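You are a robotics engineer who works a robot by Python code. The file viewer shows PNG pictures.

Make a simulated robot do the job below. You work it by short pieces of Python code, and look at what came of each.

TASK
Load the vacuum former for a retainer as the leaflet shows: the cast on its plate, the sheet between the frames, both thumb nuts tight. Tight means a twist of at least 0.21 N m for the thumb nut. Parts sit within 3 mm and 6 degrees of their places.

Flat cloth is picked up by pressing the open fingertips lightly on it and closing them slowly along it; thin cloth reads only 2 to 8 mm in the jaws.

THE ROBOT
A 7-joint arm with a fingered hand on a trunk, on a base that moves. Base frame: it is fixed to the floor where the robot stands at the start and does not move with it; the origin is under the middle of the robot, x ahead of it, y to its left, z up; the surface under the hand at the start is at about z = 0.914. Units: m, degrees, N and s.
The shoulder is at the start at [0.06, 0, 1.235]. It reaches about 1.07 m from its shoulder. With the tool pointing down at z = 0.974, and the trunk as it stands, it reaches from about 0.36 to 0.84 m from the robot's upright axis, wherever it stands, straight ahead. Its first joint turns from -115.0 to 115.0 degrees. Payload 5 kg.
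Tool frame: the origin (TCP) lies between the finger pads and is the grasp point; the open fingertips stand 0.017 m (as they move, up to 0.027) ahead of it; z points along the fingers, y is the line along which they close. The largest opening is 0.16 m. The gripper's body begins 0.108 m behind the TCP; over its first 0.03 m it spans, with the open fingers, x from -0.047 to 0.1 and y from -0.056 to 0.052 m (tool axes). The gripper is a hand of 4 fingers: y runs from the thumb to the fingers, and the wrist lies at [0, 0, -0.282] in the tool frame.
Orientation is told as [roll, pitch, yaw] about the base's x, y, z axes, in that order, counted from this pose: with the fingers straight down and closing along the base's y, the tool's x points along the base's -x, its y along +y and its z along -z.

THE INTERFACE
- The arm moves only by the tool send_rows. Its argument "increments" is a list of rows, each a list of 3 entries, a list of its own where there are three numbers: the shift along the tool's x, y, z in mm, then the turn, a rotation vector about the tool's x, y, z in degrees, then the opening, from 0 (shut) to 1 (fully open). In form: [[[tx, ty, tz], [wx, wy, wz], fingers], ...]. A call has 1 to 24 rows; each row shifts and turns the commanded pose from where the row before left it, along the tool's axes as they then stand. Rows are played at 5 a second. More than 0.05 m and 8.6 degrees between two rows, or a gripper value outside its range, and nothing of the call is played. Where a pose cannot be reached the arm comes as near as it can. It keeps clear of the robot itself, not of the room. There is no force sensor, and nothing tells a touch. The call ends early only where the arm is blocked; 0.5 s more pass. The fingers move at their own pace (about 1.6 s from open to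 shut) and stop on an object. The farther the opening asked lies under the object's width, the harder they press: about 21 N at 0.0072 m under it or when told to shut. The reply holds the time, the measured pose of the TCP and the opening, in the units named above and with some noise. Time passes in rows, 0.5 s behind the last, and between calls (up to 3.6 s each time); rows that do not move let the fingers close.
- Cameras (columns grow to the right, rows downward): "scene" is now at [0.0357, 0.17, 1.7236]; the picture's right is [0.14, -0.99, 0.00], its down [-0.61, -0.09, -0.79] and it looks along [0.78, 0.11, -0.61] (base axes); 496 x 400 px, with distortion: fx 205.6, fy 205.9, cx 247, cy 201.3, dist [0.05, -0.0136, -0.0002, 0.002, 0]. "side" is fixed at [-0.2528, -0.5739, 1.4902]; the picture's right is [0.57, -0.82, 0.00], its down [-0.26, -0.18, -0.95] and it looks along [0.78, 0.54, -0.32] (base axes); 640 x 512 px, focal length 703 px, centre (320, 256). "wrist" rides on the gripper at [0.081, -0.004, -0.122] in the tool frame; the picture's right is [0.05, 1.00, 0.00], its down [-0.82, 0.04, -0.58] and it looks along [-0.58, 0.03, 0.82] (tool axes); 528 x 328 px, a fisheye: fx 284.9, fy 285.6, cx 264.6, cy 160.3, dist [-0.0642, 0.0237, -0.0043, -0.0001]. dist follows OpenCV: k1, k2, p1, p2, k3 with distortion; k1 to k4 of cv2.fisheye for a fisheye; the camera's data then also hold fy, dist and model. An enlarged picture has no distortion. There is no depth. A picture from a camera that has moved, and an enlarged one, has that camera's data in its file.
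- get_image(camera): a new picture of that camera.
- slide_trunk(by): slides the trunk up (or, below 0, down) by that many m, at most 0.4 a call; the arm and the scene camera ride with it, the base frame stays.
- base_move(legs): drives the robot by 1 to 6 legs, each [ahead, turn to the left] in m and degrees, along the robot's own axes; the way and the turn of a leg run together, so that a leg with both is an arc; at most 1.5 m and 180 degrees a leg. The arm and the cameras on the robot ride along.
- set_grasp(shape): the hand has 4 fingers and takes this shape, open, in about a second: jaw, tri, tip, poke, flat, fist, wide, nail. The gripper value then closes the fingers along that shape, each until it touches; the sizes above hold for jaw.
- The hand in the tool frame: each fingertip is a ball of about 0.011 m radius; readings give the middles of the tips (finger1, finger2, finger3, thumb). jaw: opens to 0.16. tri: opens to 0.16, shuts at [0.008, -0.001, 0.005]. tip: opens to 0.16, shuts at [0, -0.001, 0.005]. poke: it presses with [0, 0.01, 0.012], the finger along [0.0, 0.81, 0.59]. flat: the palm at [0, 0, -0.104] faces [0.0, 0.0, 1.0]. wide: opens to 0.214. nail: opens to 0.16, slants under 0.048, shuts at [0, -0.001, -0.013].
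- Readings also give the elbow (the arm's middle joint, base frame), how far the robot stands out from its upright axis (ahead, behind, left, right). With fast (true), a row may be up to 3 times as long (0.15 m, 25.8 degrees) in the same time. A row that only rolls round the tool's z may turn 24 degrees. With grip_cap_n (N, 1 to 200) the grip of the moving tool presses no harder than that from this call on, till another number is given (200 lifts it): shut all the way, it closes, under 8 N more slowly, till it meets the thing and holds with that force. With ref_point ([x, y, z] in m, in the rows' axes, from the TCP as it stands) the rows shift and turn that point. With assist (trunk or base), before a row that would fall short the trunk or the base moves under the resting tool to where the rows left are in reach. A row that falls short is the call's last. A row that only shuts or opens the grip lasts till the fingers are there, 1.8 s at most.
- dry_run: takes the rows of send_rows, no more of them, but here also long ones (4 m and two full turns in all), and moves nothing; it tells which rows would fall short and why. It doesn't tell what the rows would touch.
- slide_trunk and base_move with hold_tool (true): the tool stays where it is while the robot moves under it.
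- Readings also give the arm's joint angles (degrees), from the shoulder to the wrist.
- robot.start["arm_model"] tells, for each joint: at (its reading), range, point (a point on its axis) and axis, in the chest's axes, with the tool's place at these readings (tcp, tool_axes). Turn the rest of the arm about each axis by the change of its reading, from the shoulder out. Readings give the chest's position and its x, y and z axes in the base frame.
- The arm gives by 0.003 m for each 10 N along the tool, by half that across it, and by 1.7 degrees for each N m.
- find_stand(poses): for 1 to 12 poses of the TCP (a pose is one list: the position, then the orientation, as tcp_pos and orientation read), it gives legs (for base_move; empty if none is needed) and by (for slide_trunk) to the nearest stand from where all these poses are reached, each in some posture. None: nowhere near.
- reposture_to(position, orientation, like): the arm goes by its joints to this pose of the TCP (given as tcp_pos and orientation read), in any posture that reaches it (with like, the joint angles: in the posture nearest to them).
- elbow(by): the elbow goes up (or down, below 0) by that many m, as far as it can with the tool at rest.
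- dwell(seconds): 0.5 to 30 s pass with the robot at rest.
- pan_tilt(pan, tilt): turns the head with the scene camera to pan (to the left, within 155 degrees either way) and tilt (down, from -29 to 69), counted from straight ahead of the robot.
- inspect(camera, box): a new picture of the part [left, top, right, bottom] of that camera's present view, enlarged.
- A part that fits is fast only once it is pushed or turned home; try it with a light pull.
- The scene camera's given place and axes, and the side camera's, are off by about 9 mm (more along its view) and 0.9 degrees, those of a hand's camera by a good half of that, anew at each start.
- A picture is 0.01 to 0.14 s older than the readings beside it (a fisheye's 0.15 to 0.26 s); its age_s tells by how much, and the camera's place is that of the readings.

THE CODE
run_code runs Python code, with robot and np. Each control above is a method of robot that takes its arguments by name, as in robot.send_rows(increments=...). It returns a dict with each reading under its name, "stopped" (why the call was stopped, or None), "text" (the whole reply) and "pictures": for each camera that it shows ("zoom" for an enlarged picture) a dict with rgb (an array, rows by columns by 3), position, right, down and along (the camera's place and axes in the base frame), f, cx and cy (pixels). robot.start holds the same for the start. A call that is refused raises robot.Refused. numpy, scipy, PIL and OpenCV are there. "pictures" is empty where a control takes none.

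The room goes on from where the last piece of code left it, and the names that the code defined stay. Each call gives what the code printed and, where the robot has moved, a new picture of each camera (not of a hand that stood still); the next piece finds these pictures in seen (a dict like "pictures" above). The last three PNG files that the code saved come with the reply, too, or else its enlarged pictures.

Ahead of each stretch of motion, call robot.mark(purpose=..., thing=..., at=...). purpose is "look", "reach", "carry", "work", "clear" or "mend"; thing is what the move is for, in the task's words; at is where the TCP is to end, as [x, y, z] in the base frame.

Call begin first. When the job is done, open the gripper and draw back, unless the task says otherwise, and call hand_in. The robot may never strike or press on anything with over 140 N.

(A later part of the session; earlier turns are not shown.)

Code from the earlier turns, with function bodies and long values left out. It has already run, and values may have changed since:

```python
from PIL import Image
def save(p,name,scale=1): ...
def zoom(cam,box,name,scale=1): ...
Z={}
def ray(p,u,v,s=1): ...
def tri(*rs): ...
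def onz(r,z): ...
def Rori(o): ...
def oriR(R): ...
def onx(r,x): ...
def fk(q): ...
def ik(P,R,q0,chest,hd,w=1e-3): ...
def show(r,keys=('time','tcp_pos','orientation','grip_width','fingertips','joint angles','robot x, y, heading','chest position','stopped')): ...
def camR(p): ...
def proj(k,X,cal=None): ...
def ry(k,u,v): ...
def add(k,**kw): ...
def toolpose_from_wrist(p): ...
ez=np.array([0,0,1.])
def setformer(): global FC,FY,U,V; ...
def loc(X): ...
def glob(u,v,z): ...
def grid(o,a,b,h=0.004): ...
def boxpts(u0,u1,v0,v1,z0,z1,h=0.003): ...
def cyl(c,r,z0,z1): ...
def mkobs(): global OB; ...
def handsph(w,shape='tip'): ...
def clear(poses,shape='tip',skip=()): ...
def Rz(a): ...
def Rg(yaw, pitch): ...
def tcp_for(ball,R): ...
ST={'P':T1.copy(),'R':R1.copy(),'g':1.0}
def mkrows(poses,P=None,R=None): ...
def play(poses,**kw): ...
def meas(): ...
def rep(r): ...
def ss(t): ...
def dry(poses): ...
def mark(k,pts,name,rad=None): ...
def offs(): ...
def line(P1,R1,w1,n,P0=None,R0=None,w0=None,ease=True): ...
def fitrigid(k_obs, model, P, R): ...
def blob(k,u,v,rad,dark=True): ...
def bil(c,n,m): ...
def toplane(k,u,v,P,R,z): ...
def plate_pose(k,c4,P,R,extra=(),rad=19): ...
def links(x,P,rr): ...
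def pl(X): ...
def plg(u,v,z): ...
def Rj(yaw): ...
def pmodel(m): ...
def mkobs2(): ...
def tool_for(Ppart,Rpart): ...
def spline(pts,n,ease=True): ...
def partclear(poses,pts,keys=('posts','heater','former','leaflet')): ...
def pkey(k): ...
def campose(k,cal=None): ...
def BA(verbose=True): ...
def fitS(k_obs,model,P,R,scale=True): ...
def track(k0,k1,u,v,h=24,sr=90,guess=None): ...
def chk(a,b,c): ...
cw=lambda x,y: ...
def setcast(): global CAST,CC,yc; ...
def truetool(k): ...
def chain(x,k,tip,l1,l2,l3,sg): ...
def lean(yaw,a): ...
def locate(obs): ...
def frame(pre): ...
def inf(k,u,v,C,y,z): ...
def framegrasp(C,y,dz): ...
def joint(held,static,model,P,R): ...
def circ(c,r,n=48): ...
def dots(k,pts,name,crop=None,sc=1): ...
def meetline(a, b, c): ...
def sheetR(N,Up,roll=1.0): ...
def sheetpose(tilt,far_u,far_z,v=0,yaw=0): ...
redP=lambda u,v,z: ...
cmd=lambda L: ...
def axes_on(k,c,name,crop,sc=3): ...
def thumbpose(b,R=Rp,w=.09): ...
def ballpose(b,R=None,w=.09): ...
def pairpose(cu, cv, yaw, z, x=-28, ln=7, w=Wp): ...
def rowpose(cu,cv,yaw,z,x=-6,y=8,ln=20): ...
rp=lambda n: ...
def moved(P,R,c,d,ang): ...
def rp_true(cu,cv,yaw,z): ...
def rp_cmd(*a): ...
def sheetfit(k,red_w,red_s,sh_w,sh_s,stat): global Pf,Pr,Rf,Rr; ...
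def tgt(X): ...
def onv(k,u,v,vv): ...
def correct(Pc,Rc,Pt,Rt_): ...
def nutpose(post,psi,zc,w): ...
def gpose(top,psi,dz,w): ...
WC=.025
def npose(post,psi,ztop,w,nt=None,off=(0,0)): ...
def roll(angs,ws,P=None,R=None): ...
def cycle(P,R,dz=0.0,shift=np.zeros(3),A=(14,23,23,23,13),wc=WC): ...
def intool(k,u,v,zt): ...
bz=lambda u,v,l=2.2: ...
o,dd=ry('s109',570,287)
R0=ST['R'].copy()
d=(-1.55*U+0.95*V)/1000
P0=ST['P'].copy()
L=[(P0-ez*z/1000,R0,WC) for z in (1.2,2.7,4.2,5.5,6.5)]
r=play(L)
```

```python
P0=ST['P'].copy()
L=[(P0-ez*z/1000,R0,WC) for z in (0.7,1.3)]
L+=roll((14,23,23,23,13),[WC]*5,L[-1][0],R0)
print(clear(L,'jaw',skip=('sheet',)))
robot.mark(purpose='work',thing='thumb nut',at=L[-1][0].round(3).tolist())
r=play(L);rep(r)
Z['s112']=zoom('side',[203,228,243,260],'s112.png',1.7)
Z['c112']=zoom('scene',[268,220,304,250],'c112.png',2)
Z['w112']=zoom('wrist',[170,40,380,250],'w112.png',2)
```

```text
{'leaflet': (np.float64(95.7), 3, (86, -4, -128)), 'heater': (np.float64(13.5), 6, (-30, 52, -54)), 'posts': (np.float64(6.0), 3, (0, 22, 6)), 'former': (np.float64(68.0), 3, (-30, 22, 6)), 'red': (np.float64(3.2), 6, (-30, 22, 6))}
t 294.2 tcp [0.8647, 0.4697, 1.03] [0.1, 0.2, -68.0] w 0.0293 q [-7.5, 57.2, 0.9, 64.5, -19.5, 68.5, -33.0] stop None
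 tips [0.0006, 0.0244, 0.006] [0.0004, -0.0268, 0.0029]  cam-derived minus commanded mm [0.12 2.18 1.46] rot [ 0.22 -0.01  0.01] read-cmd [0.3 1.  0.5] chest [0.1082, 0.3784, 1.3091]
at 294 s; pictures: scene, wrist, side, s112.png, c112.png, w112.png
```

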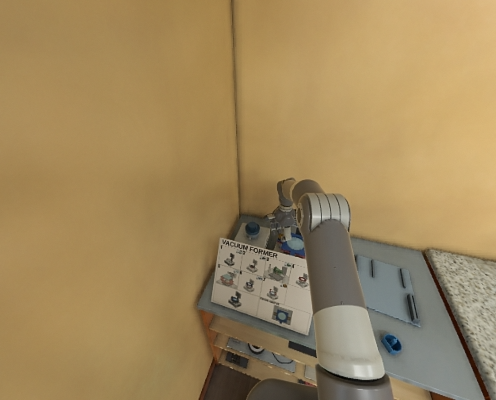

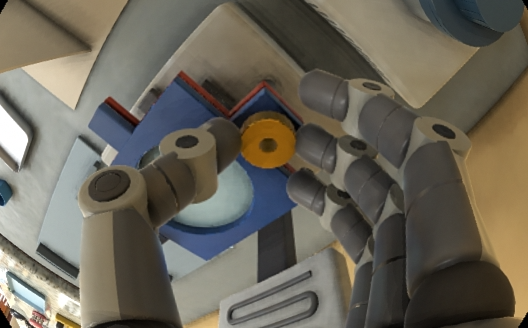

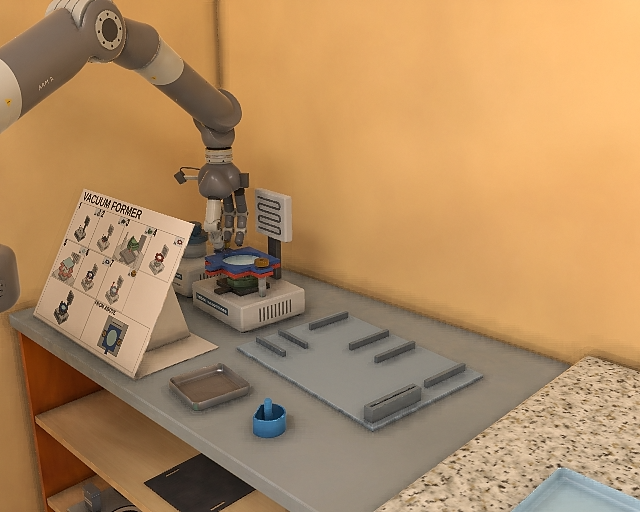

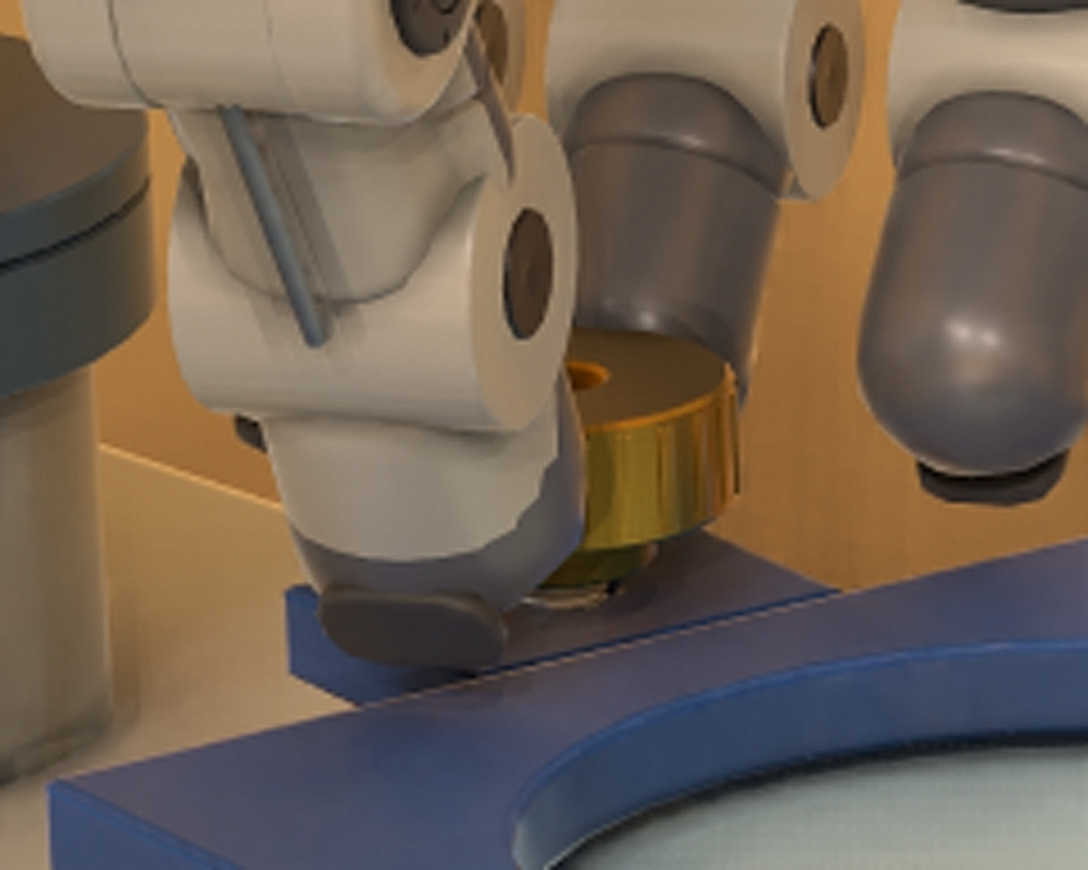

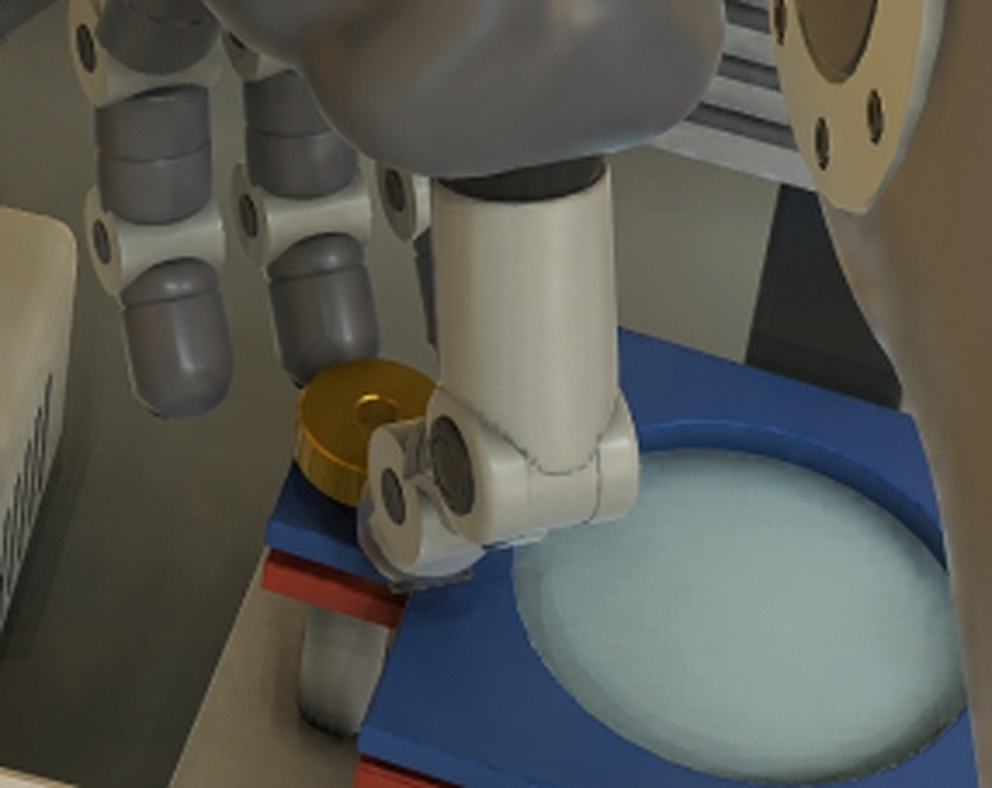

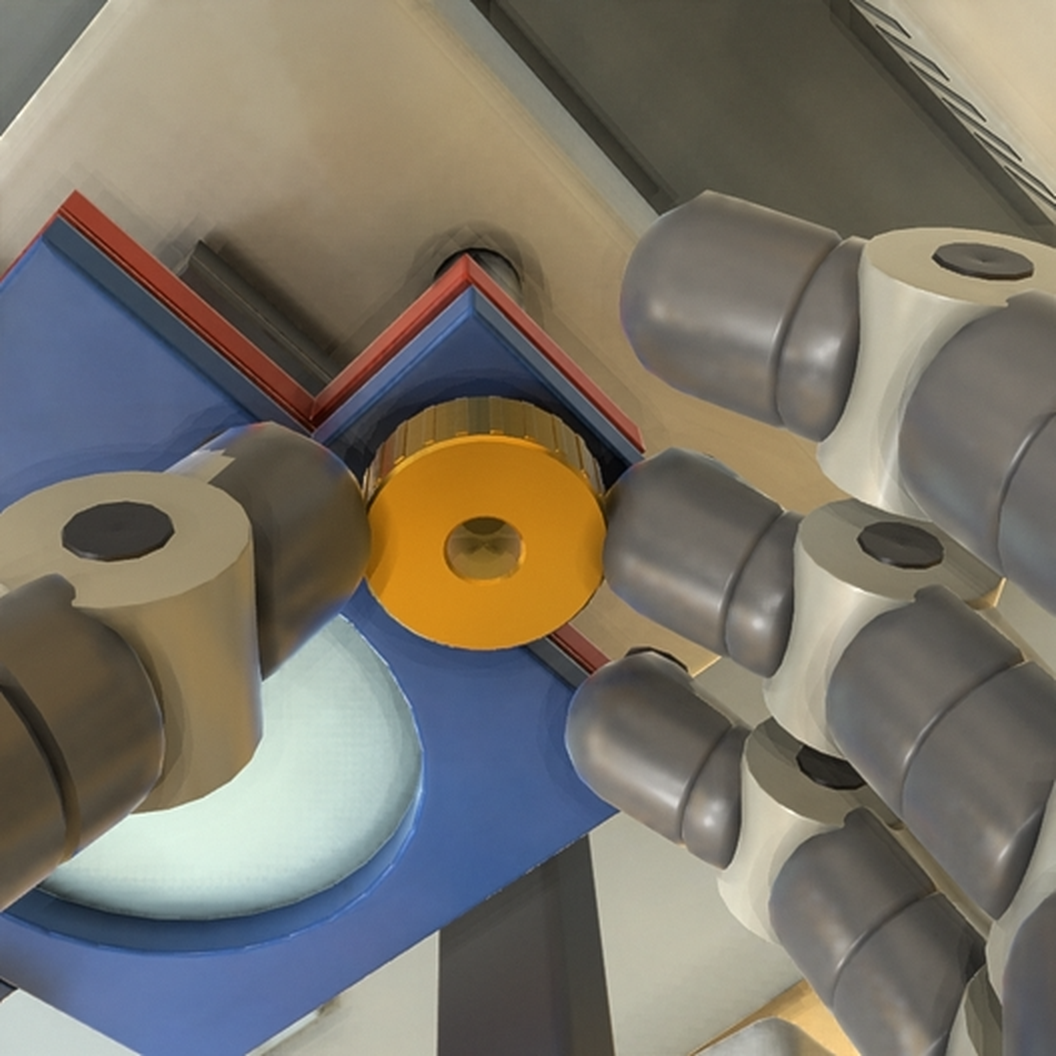

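```python
L=[];P,R=ST['P'],ST['R']
for i in range(8):
    L+=cycle(P,R,-1.0 if i==0 else 0.06);P,R=L[-1][0],L[-1][1]
robot.mark(purpose='work',thing='thumb nut',at=L[-1][0].round(3).tolist())
r=play(L,grip_cap_n=9);rep(r);print(r['fingertips'])
Z['s113']=zoom('side',[203,228,243,260],'s113.png',1.7)
Z['w113']=zoom('wrist',[170,40,380,250],'w113.png',2)
```

```text
t 327.2 tcp [0.8632, 0.47, 1.0314] [-0.2, -0.1, -68.3] w 0.0248 q [-7.4, 57.4, 1.1, 64.1, -20.1, 69.0, -32.5] stop None
 tips [0.0005, 0.0241, 0.0072] [-0.0003, -0.0255, 0.0036]  cam-derived minus commanded mm [-0.8   1.92  2.68] rot [ 0.11  0.06 -0.21] read-cmd [-1.2  1.3  1.3] chest [0.1081, 0.3783, 1.3091]
[[0.0303, 0.0246, 0.006], [0.0005, 0.0241, 0.0072], [-0.0305, 0.0214, 0.0058], [-0.0003, -0.0255, 0.0036]]
at 327 s; pictures: scene, wrist, side, s113.png, w113.png
```

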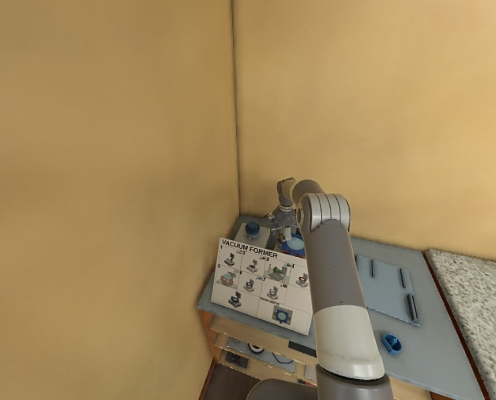

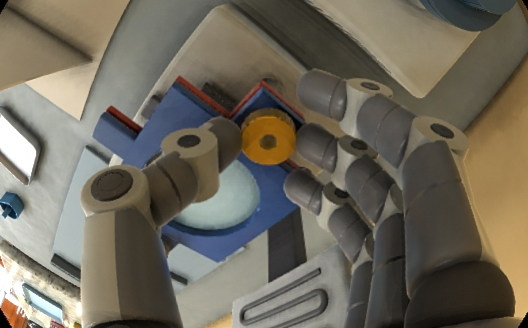

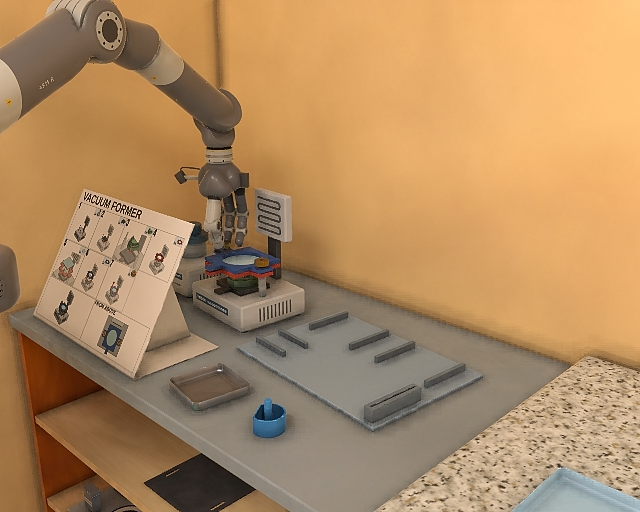

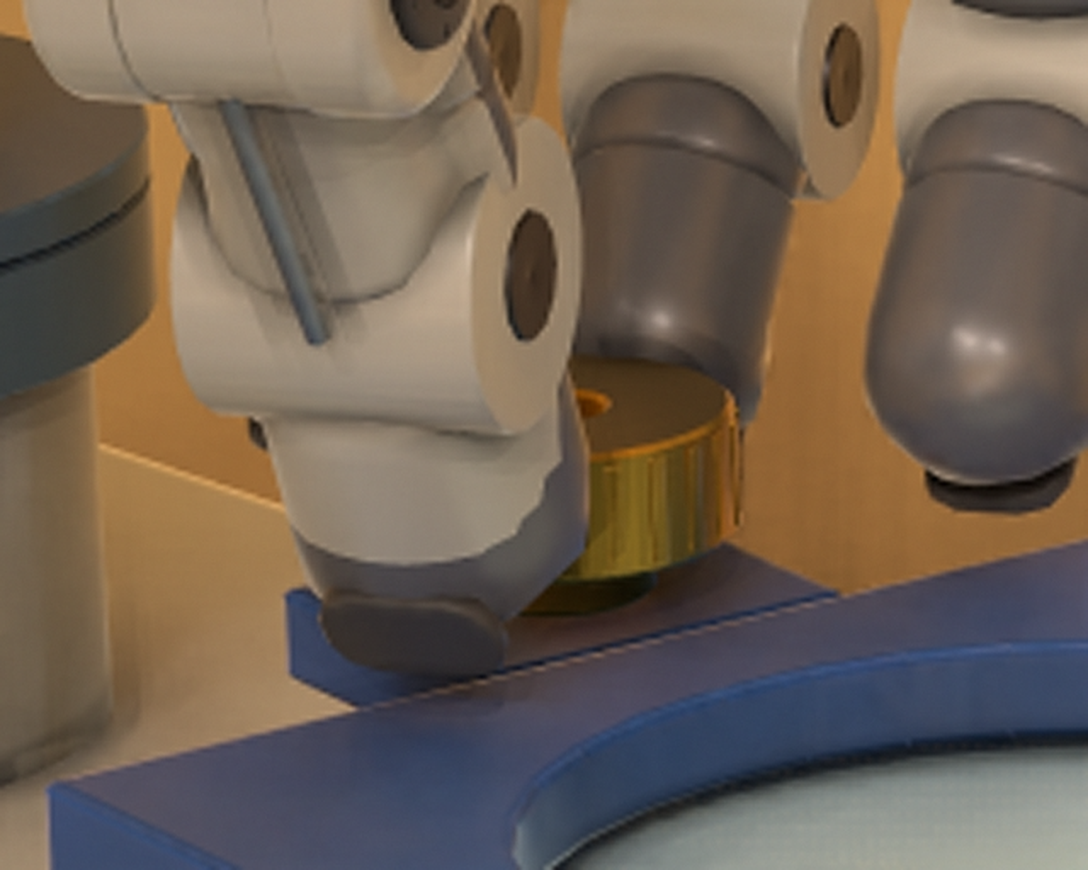

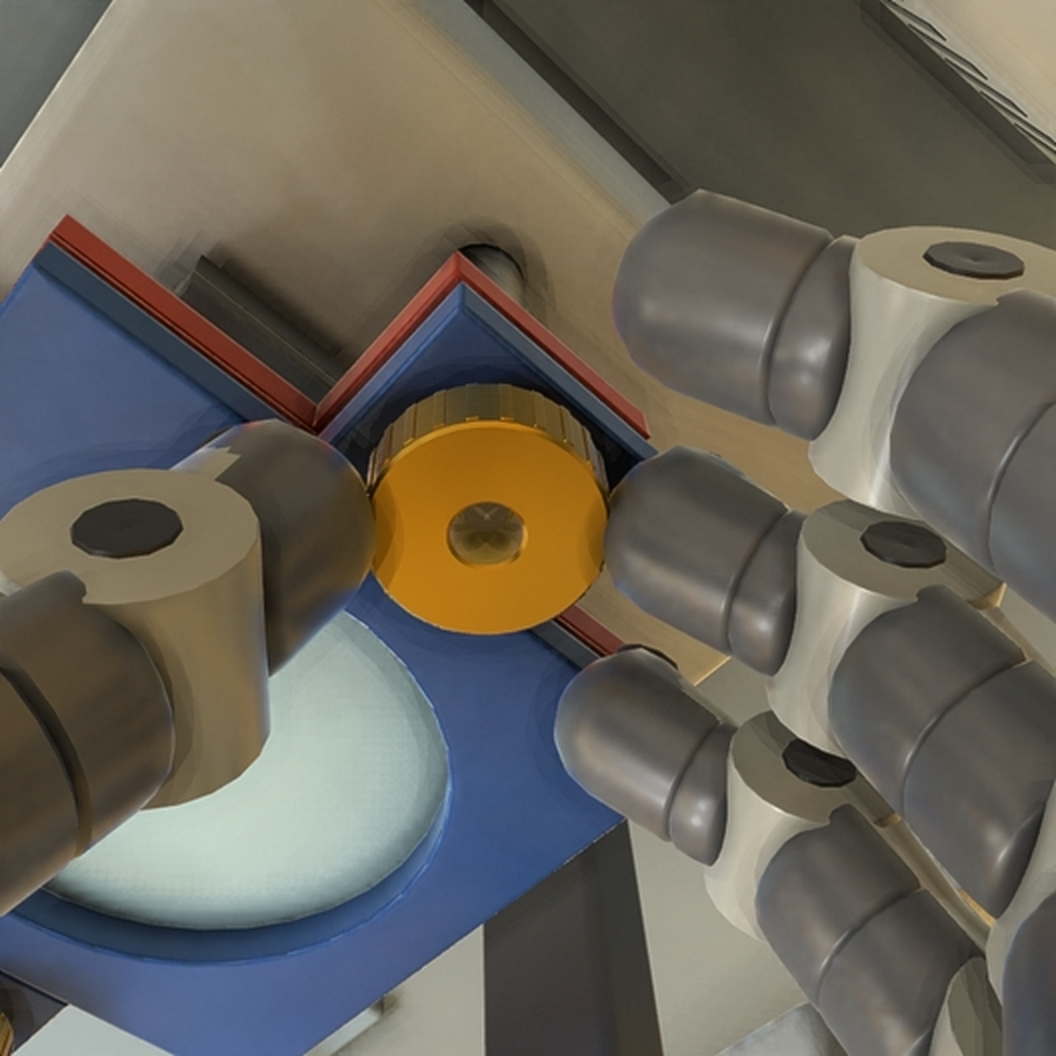

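```python
L=[];P,R=ST['P'],ST['R']
for i in range(6):
    L+=cycle(P,R,0.25);P,R=L[-1][0],L[-1][1]
robot.mark(purpose='work',thing='thumb nut',at=L[-1][0].round(3).tolist())
r=play(L);rep(r);print(r['fingertips'])
Z['s114']=zoom('side',[203,228,243,260],'s114.png',1.7)
Z['s115']=zoom('side',[205,240,285,295],'s115.png',1.7)
Z['w114']=zoom('wrist',[170,40,380,250],'w114.png',2)
```

```text
t 352.8 tcp [0.8637, 0.4698, 1.031] [-0.2, 0.2, -67.9] w 0.0261 q [-7.2, 57.4, 1.3, 64.3, -20.0, 68.8, -33.0] stop None
 tips [-0.0004, 0.0251, 0.0061] [-0.0004, -0.0249, 0.0038]  cam-derived minus commanded mm [-1.17  0.81  3.25] rot [0.28 0.1  0.04] read-cmd [-0.7  1.1  2.4] chest [0.1082, 0.3783, 1.3091]
[[0.0294, 0.0201, 0.0048], [-0.0004, 0.0251, 0.0061], [-0.0303, 0.0219, 0.0054], [-0.0004, -0.0249, 0.0038]]
at 353 s; pictures: scene, wrist, side, s114.png, s115.png, w114.png
```

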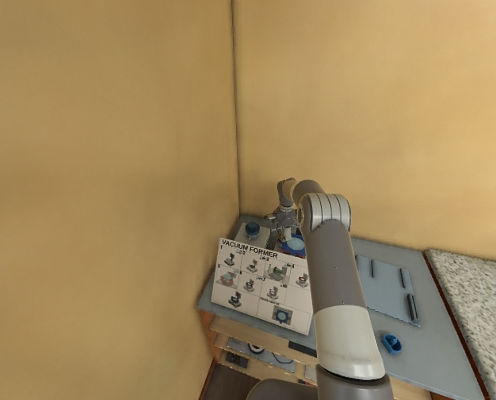

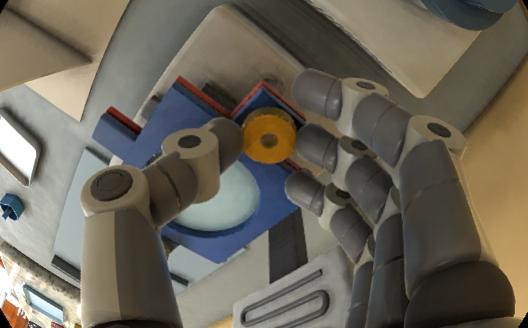

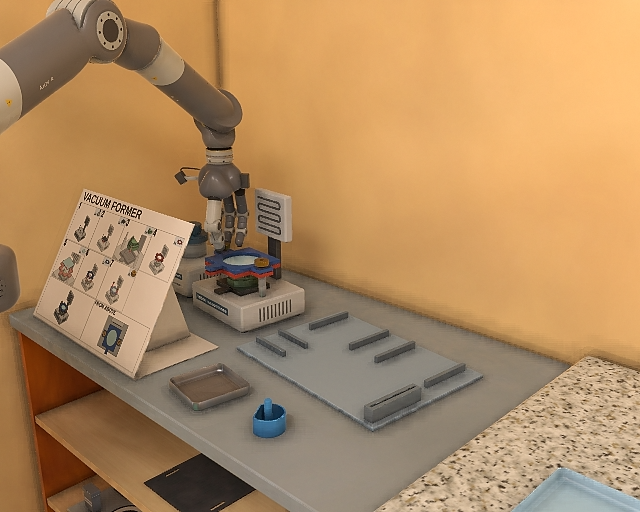

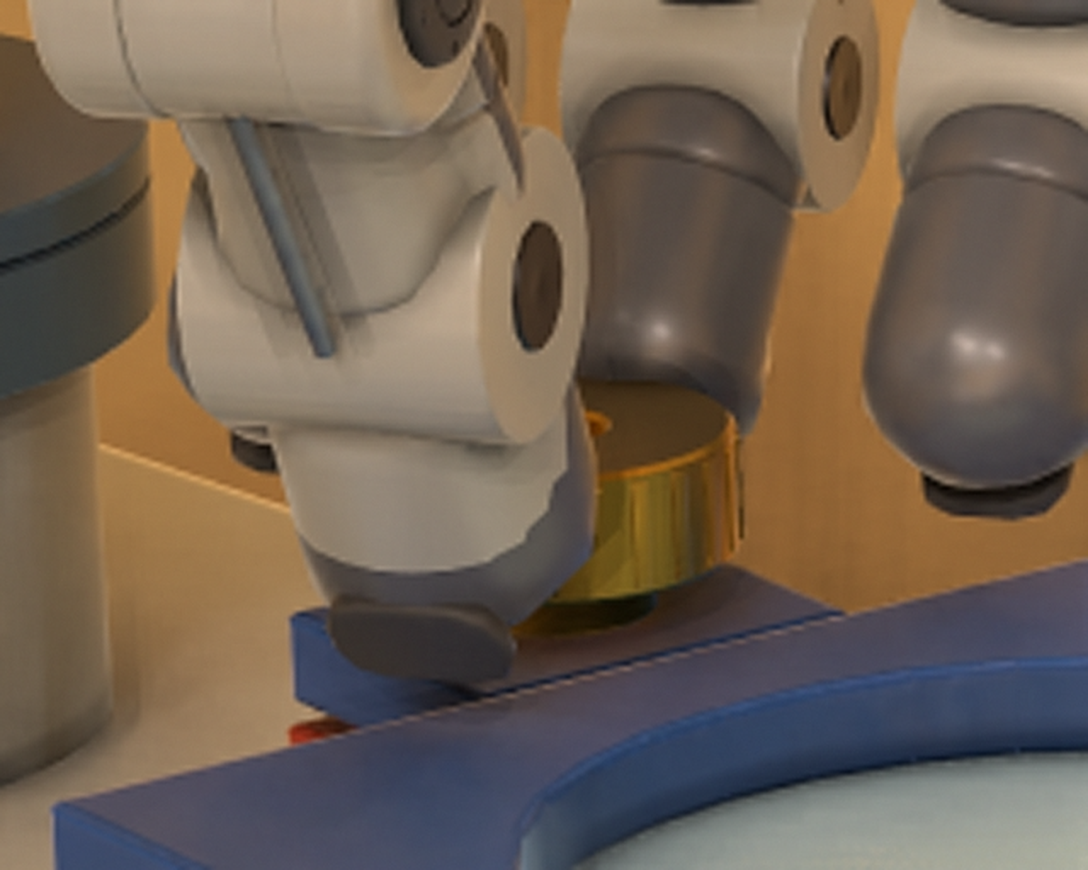

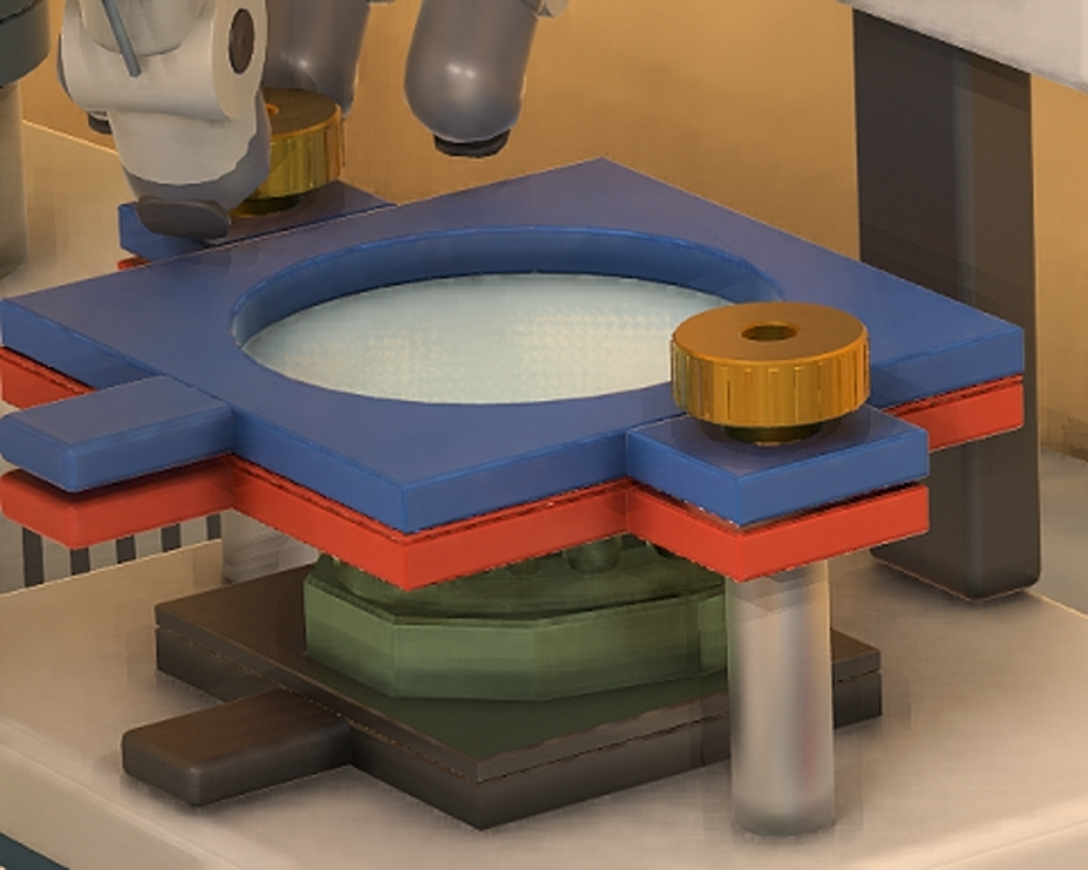

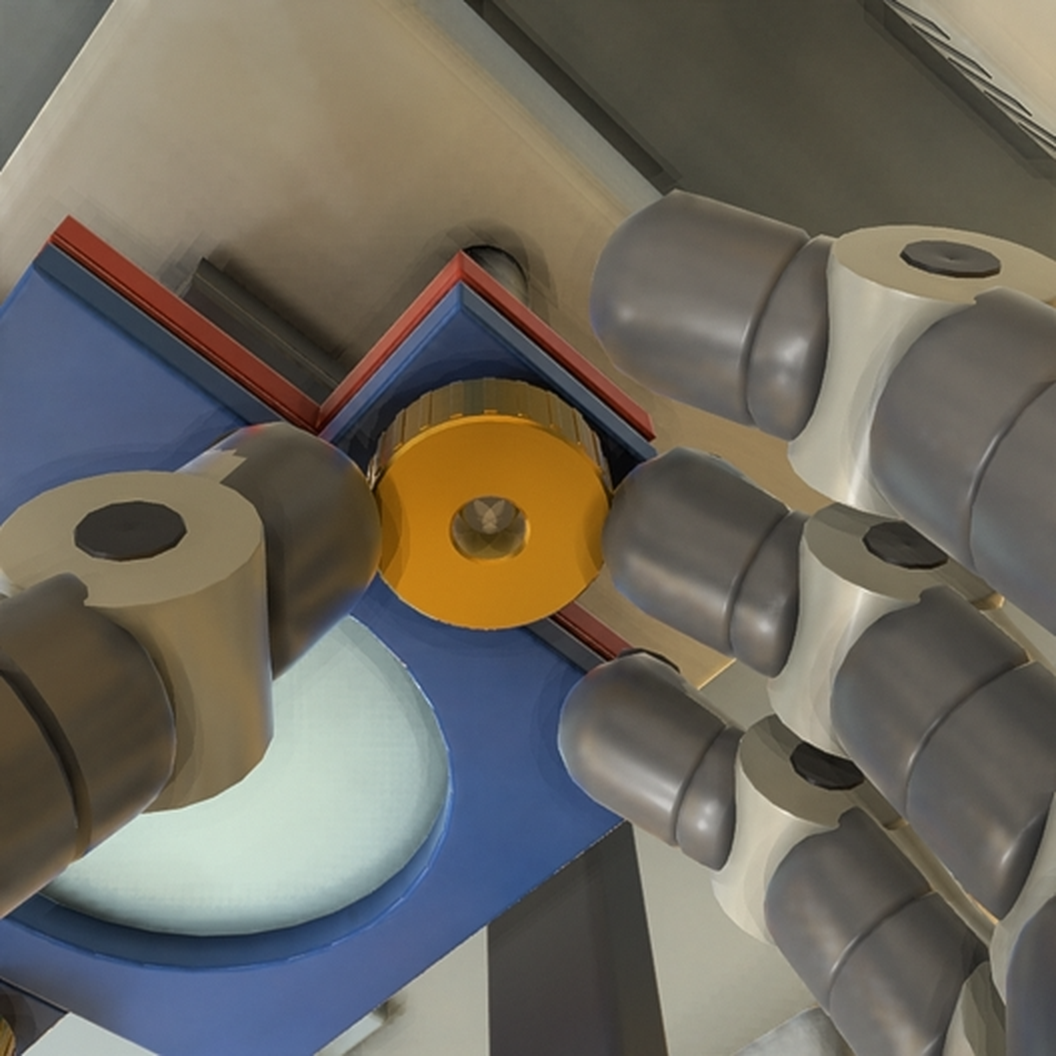

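```python
L=[];P,R=ST['P'],ST['R']
for i in range(2):
    L+=cycle(P,R,[0.6,0.2][i],wc=0.017);P,R=L[-1][0],L[-1][1]
robot.mark(purpose='work',thing='thumb nut',at=L[-1][0].round(3).tolist())
r=play(L,grip_cap_n=200);rep(r);print(r['fingertips'])
Z['s116']=zoom('side',[203,228,243,260],'s116.png',1.7)
Z['s117']=zoom('side',[205,240,285,295],'s117.png',1.7)
Z['w116']=zoom('wrist',[170,40,380,250],'w116.png',2)
```

```text
t 361.7 tcp [0.8625, 0.4678, 1.0272] [-0.2, -0.1, -67.9] w 0.0218 q [-7.2, 57.4, 1.3, 64.7, -20.2, 68.3, -32.7] stop None
 tips [-0.0001, 0.0249, 0.0069] [-0.0002, -0.0229, 0.0036]  cam-derived minus commanded mm [-1.71 -0.4   0.84] rot [0.02 0.18 0.29] read-cmd [-1.9 -0.9 -0.6] chest [0.1083, 0.3781, 1.3091]
[[0.0296, 0.0146, 0.0044], [-0.0001, 0.0249, 0.0069], [-0.0304, 0.0139, 0.0039], [-0.0002, -0.0229, 0.0036]]
at 362 s; pictures: scene, wrist, side, s116.png, s117.png, w116.png
```

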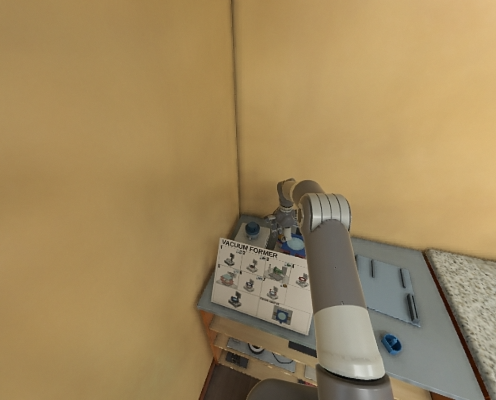

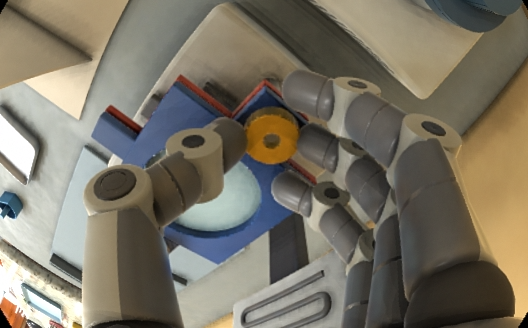

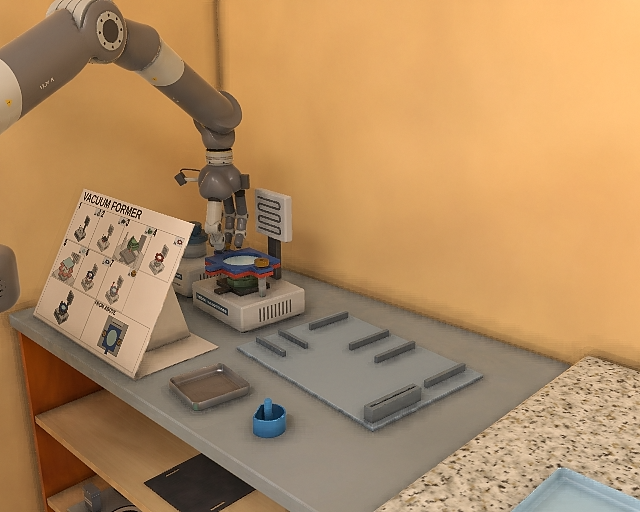

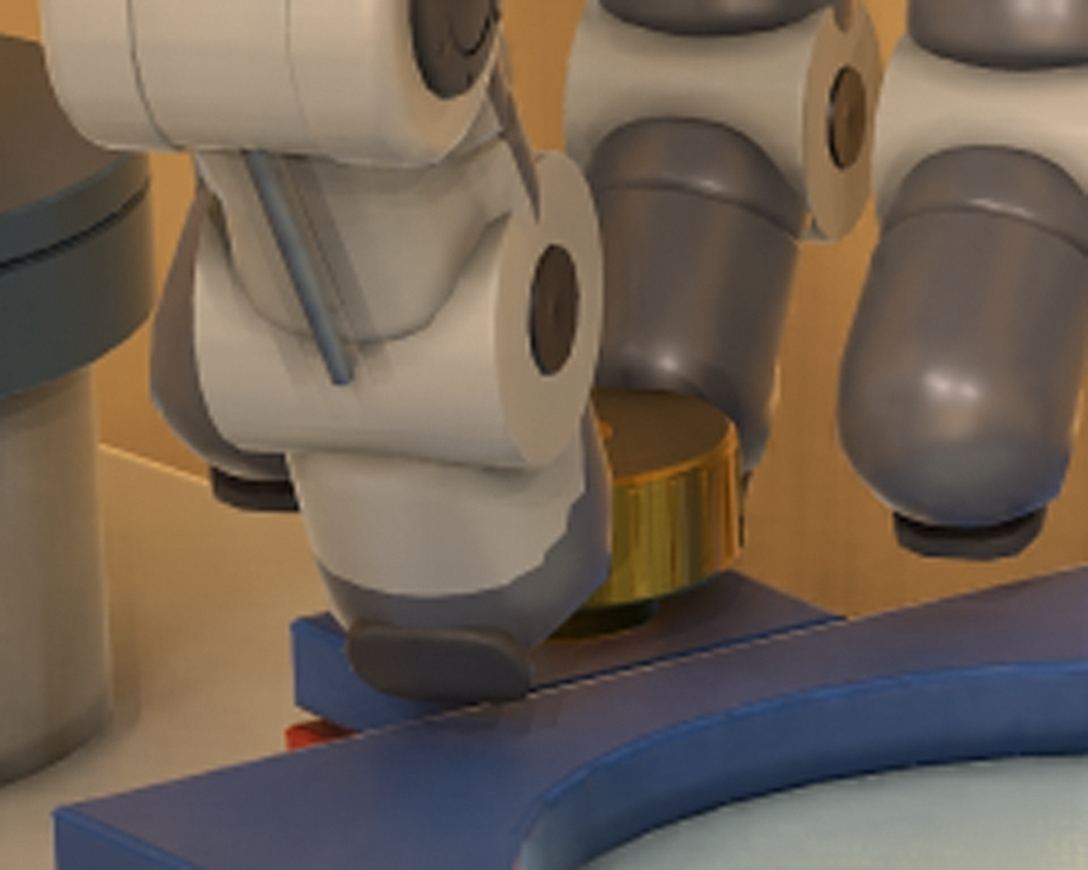

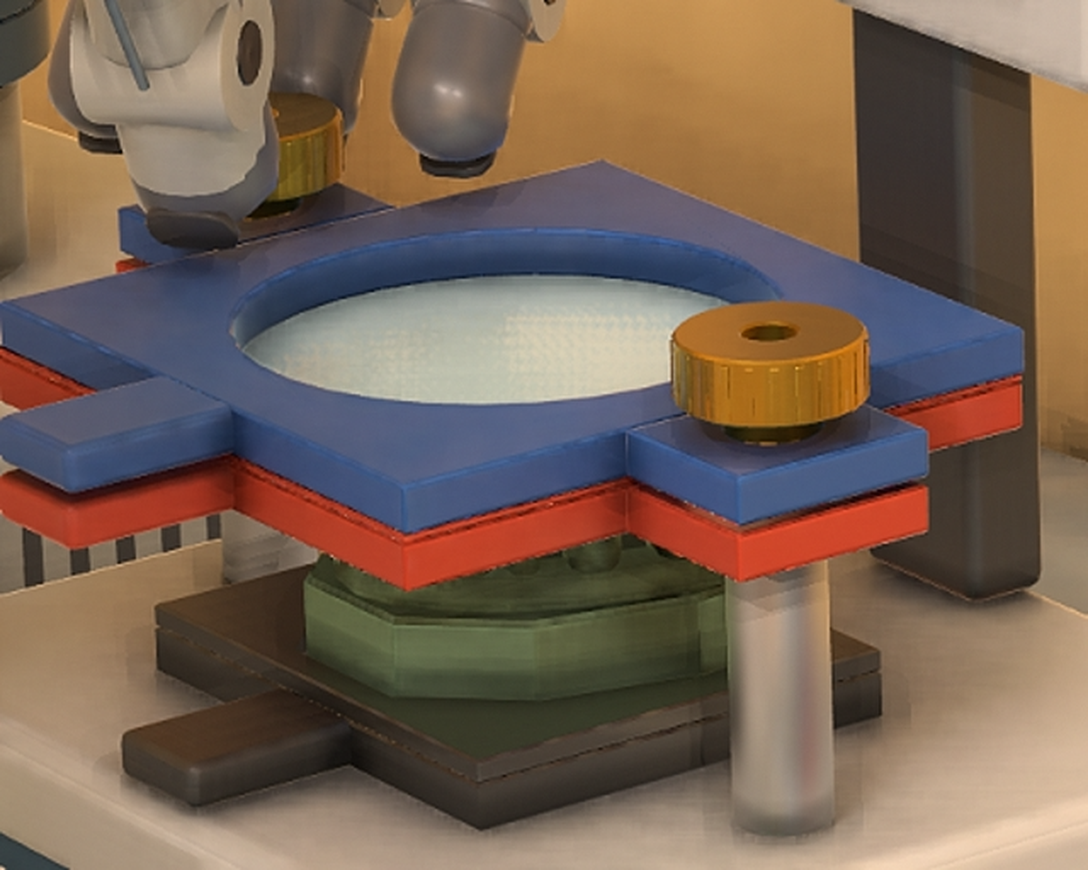

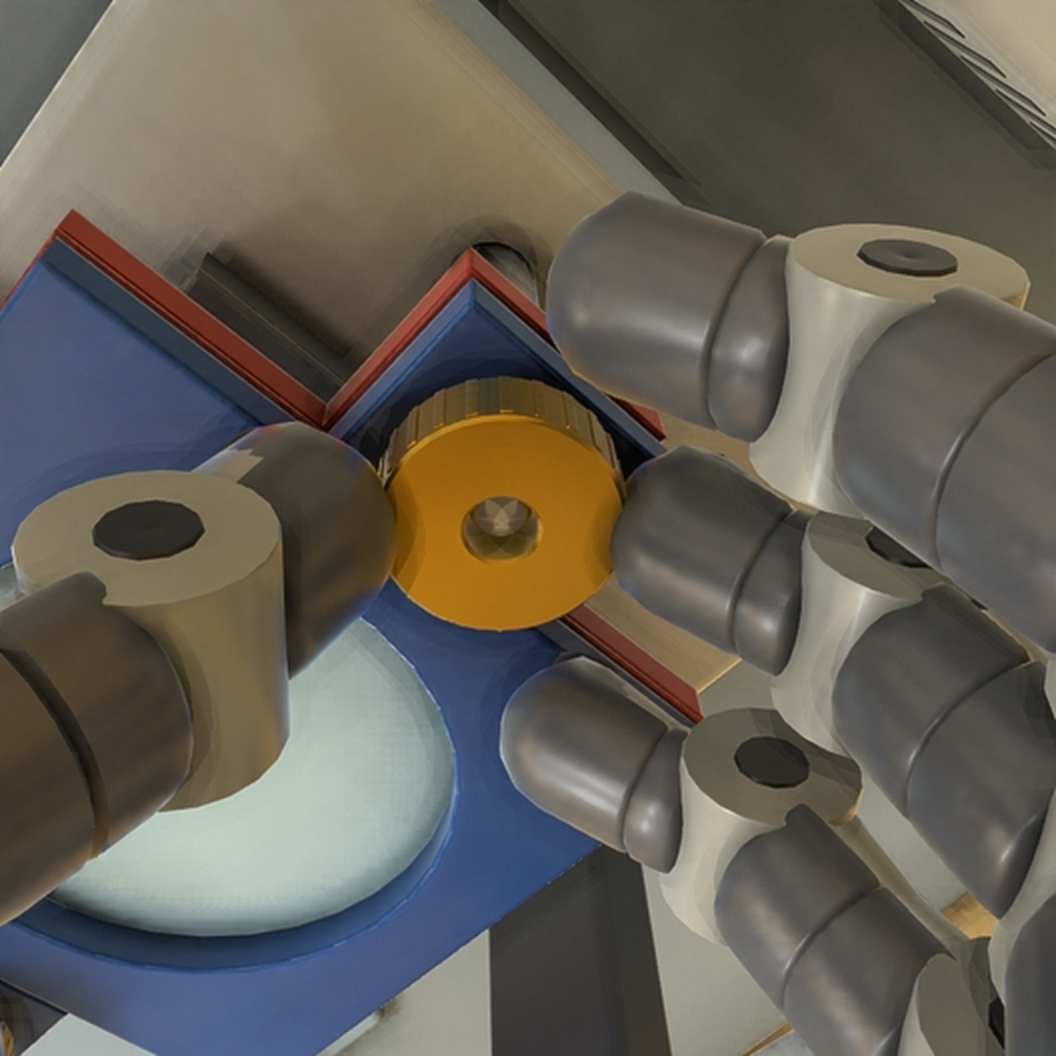

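```python
Lc=cycle(ST['P'],ST['R'],-0.3,shift=np.array([0.0004,0.0003,0]),wc=0.017)
robot.mark(purpose='work',thing='thumb nut',at=Lc[-1][0].round(3).tolist())
r=play(Lc[:7]);rep(r)
Z['w118']=zoom('wrist',[225,90,315,180],'w118.png',2)
Z['s118']=zoom('side',[203,228,243,260],'s118.png',1.7)
r=play(Lc[7:]);rep(r);print(r['fingertips'])
Z['s119']=zoom('side',[203,228,243,260],'s119.png',1.7)
Z['w119']=zoom('wrist',[225,90,315,180],'w119.png',2)
Image.open('w118.png').save('w118b.png');Image.open('w119.png').save('w119b.png');Image.open('s119.png').save('s119b.png')
```

```text
t 365.6 tcp [0.8659, 0.4663, 1.0301] [-0.2, 0.2, 27.9] w 0.0219 q [2.2, 59.0, 19.1, 64.0, -38.6, 70.5, -120.1] stop None
 tips [-0.0003, 0.0261, 0.0071] [-0.0002, -0.0209, 0.0029]  cam-derived minus commanded mm [ 1.5  -1.51  3.32] rot [-0.17 -0.17 -0.09] read-cmd [ 1.1 -2.7  2. ] chest [0.1086, 0.378, 1.3091]
t 367.1 tcp [0.8639, 0.4671, 1.0288] [-0.3, -0.3, -67.8] w 0.0211 q [-7.3, 57.4, 1.1, 64.3, -20.4, 68.8, -32.9] stop None
 tips [0.0003, 0.0252, 0.0067] [0.0002, -0.0225, 0.0037]  cam-derived minus commanded mm [-0.89 -2.75  2.94] rot [-0.21 -0.01  0.16] read-cmd [-0.9 -1.9  0.7] chest [0.107, 0.3779, 1.3091]
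[[0.0301, 0.0145, 0.0045], [0.0003, 0.0252, 0.0067], [-0.0303, 0.015, 0.004], [0.0002, -0.0225, 0.0037]]
at 367 s; pictures: scene, wrist, side, w118b.png, w119b.png, s119b.png
```

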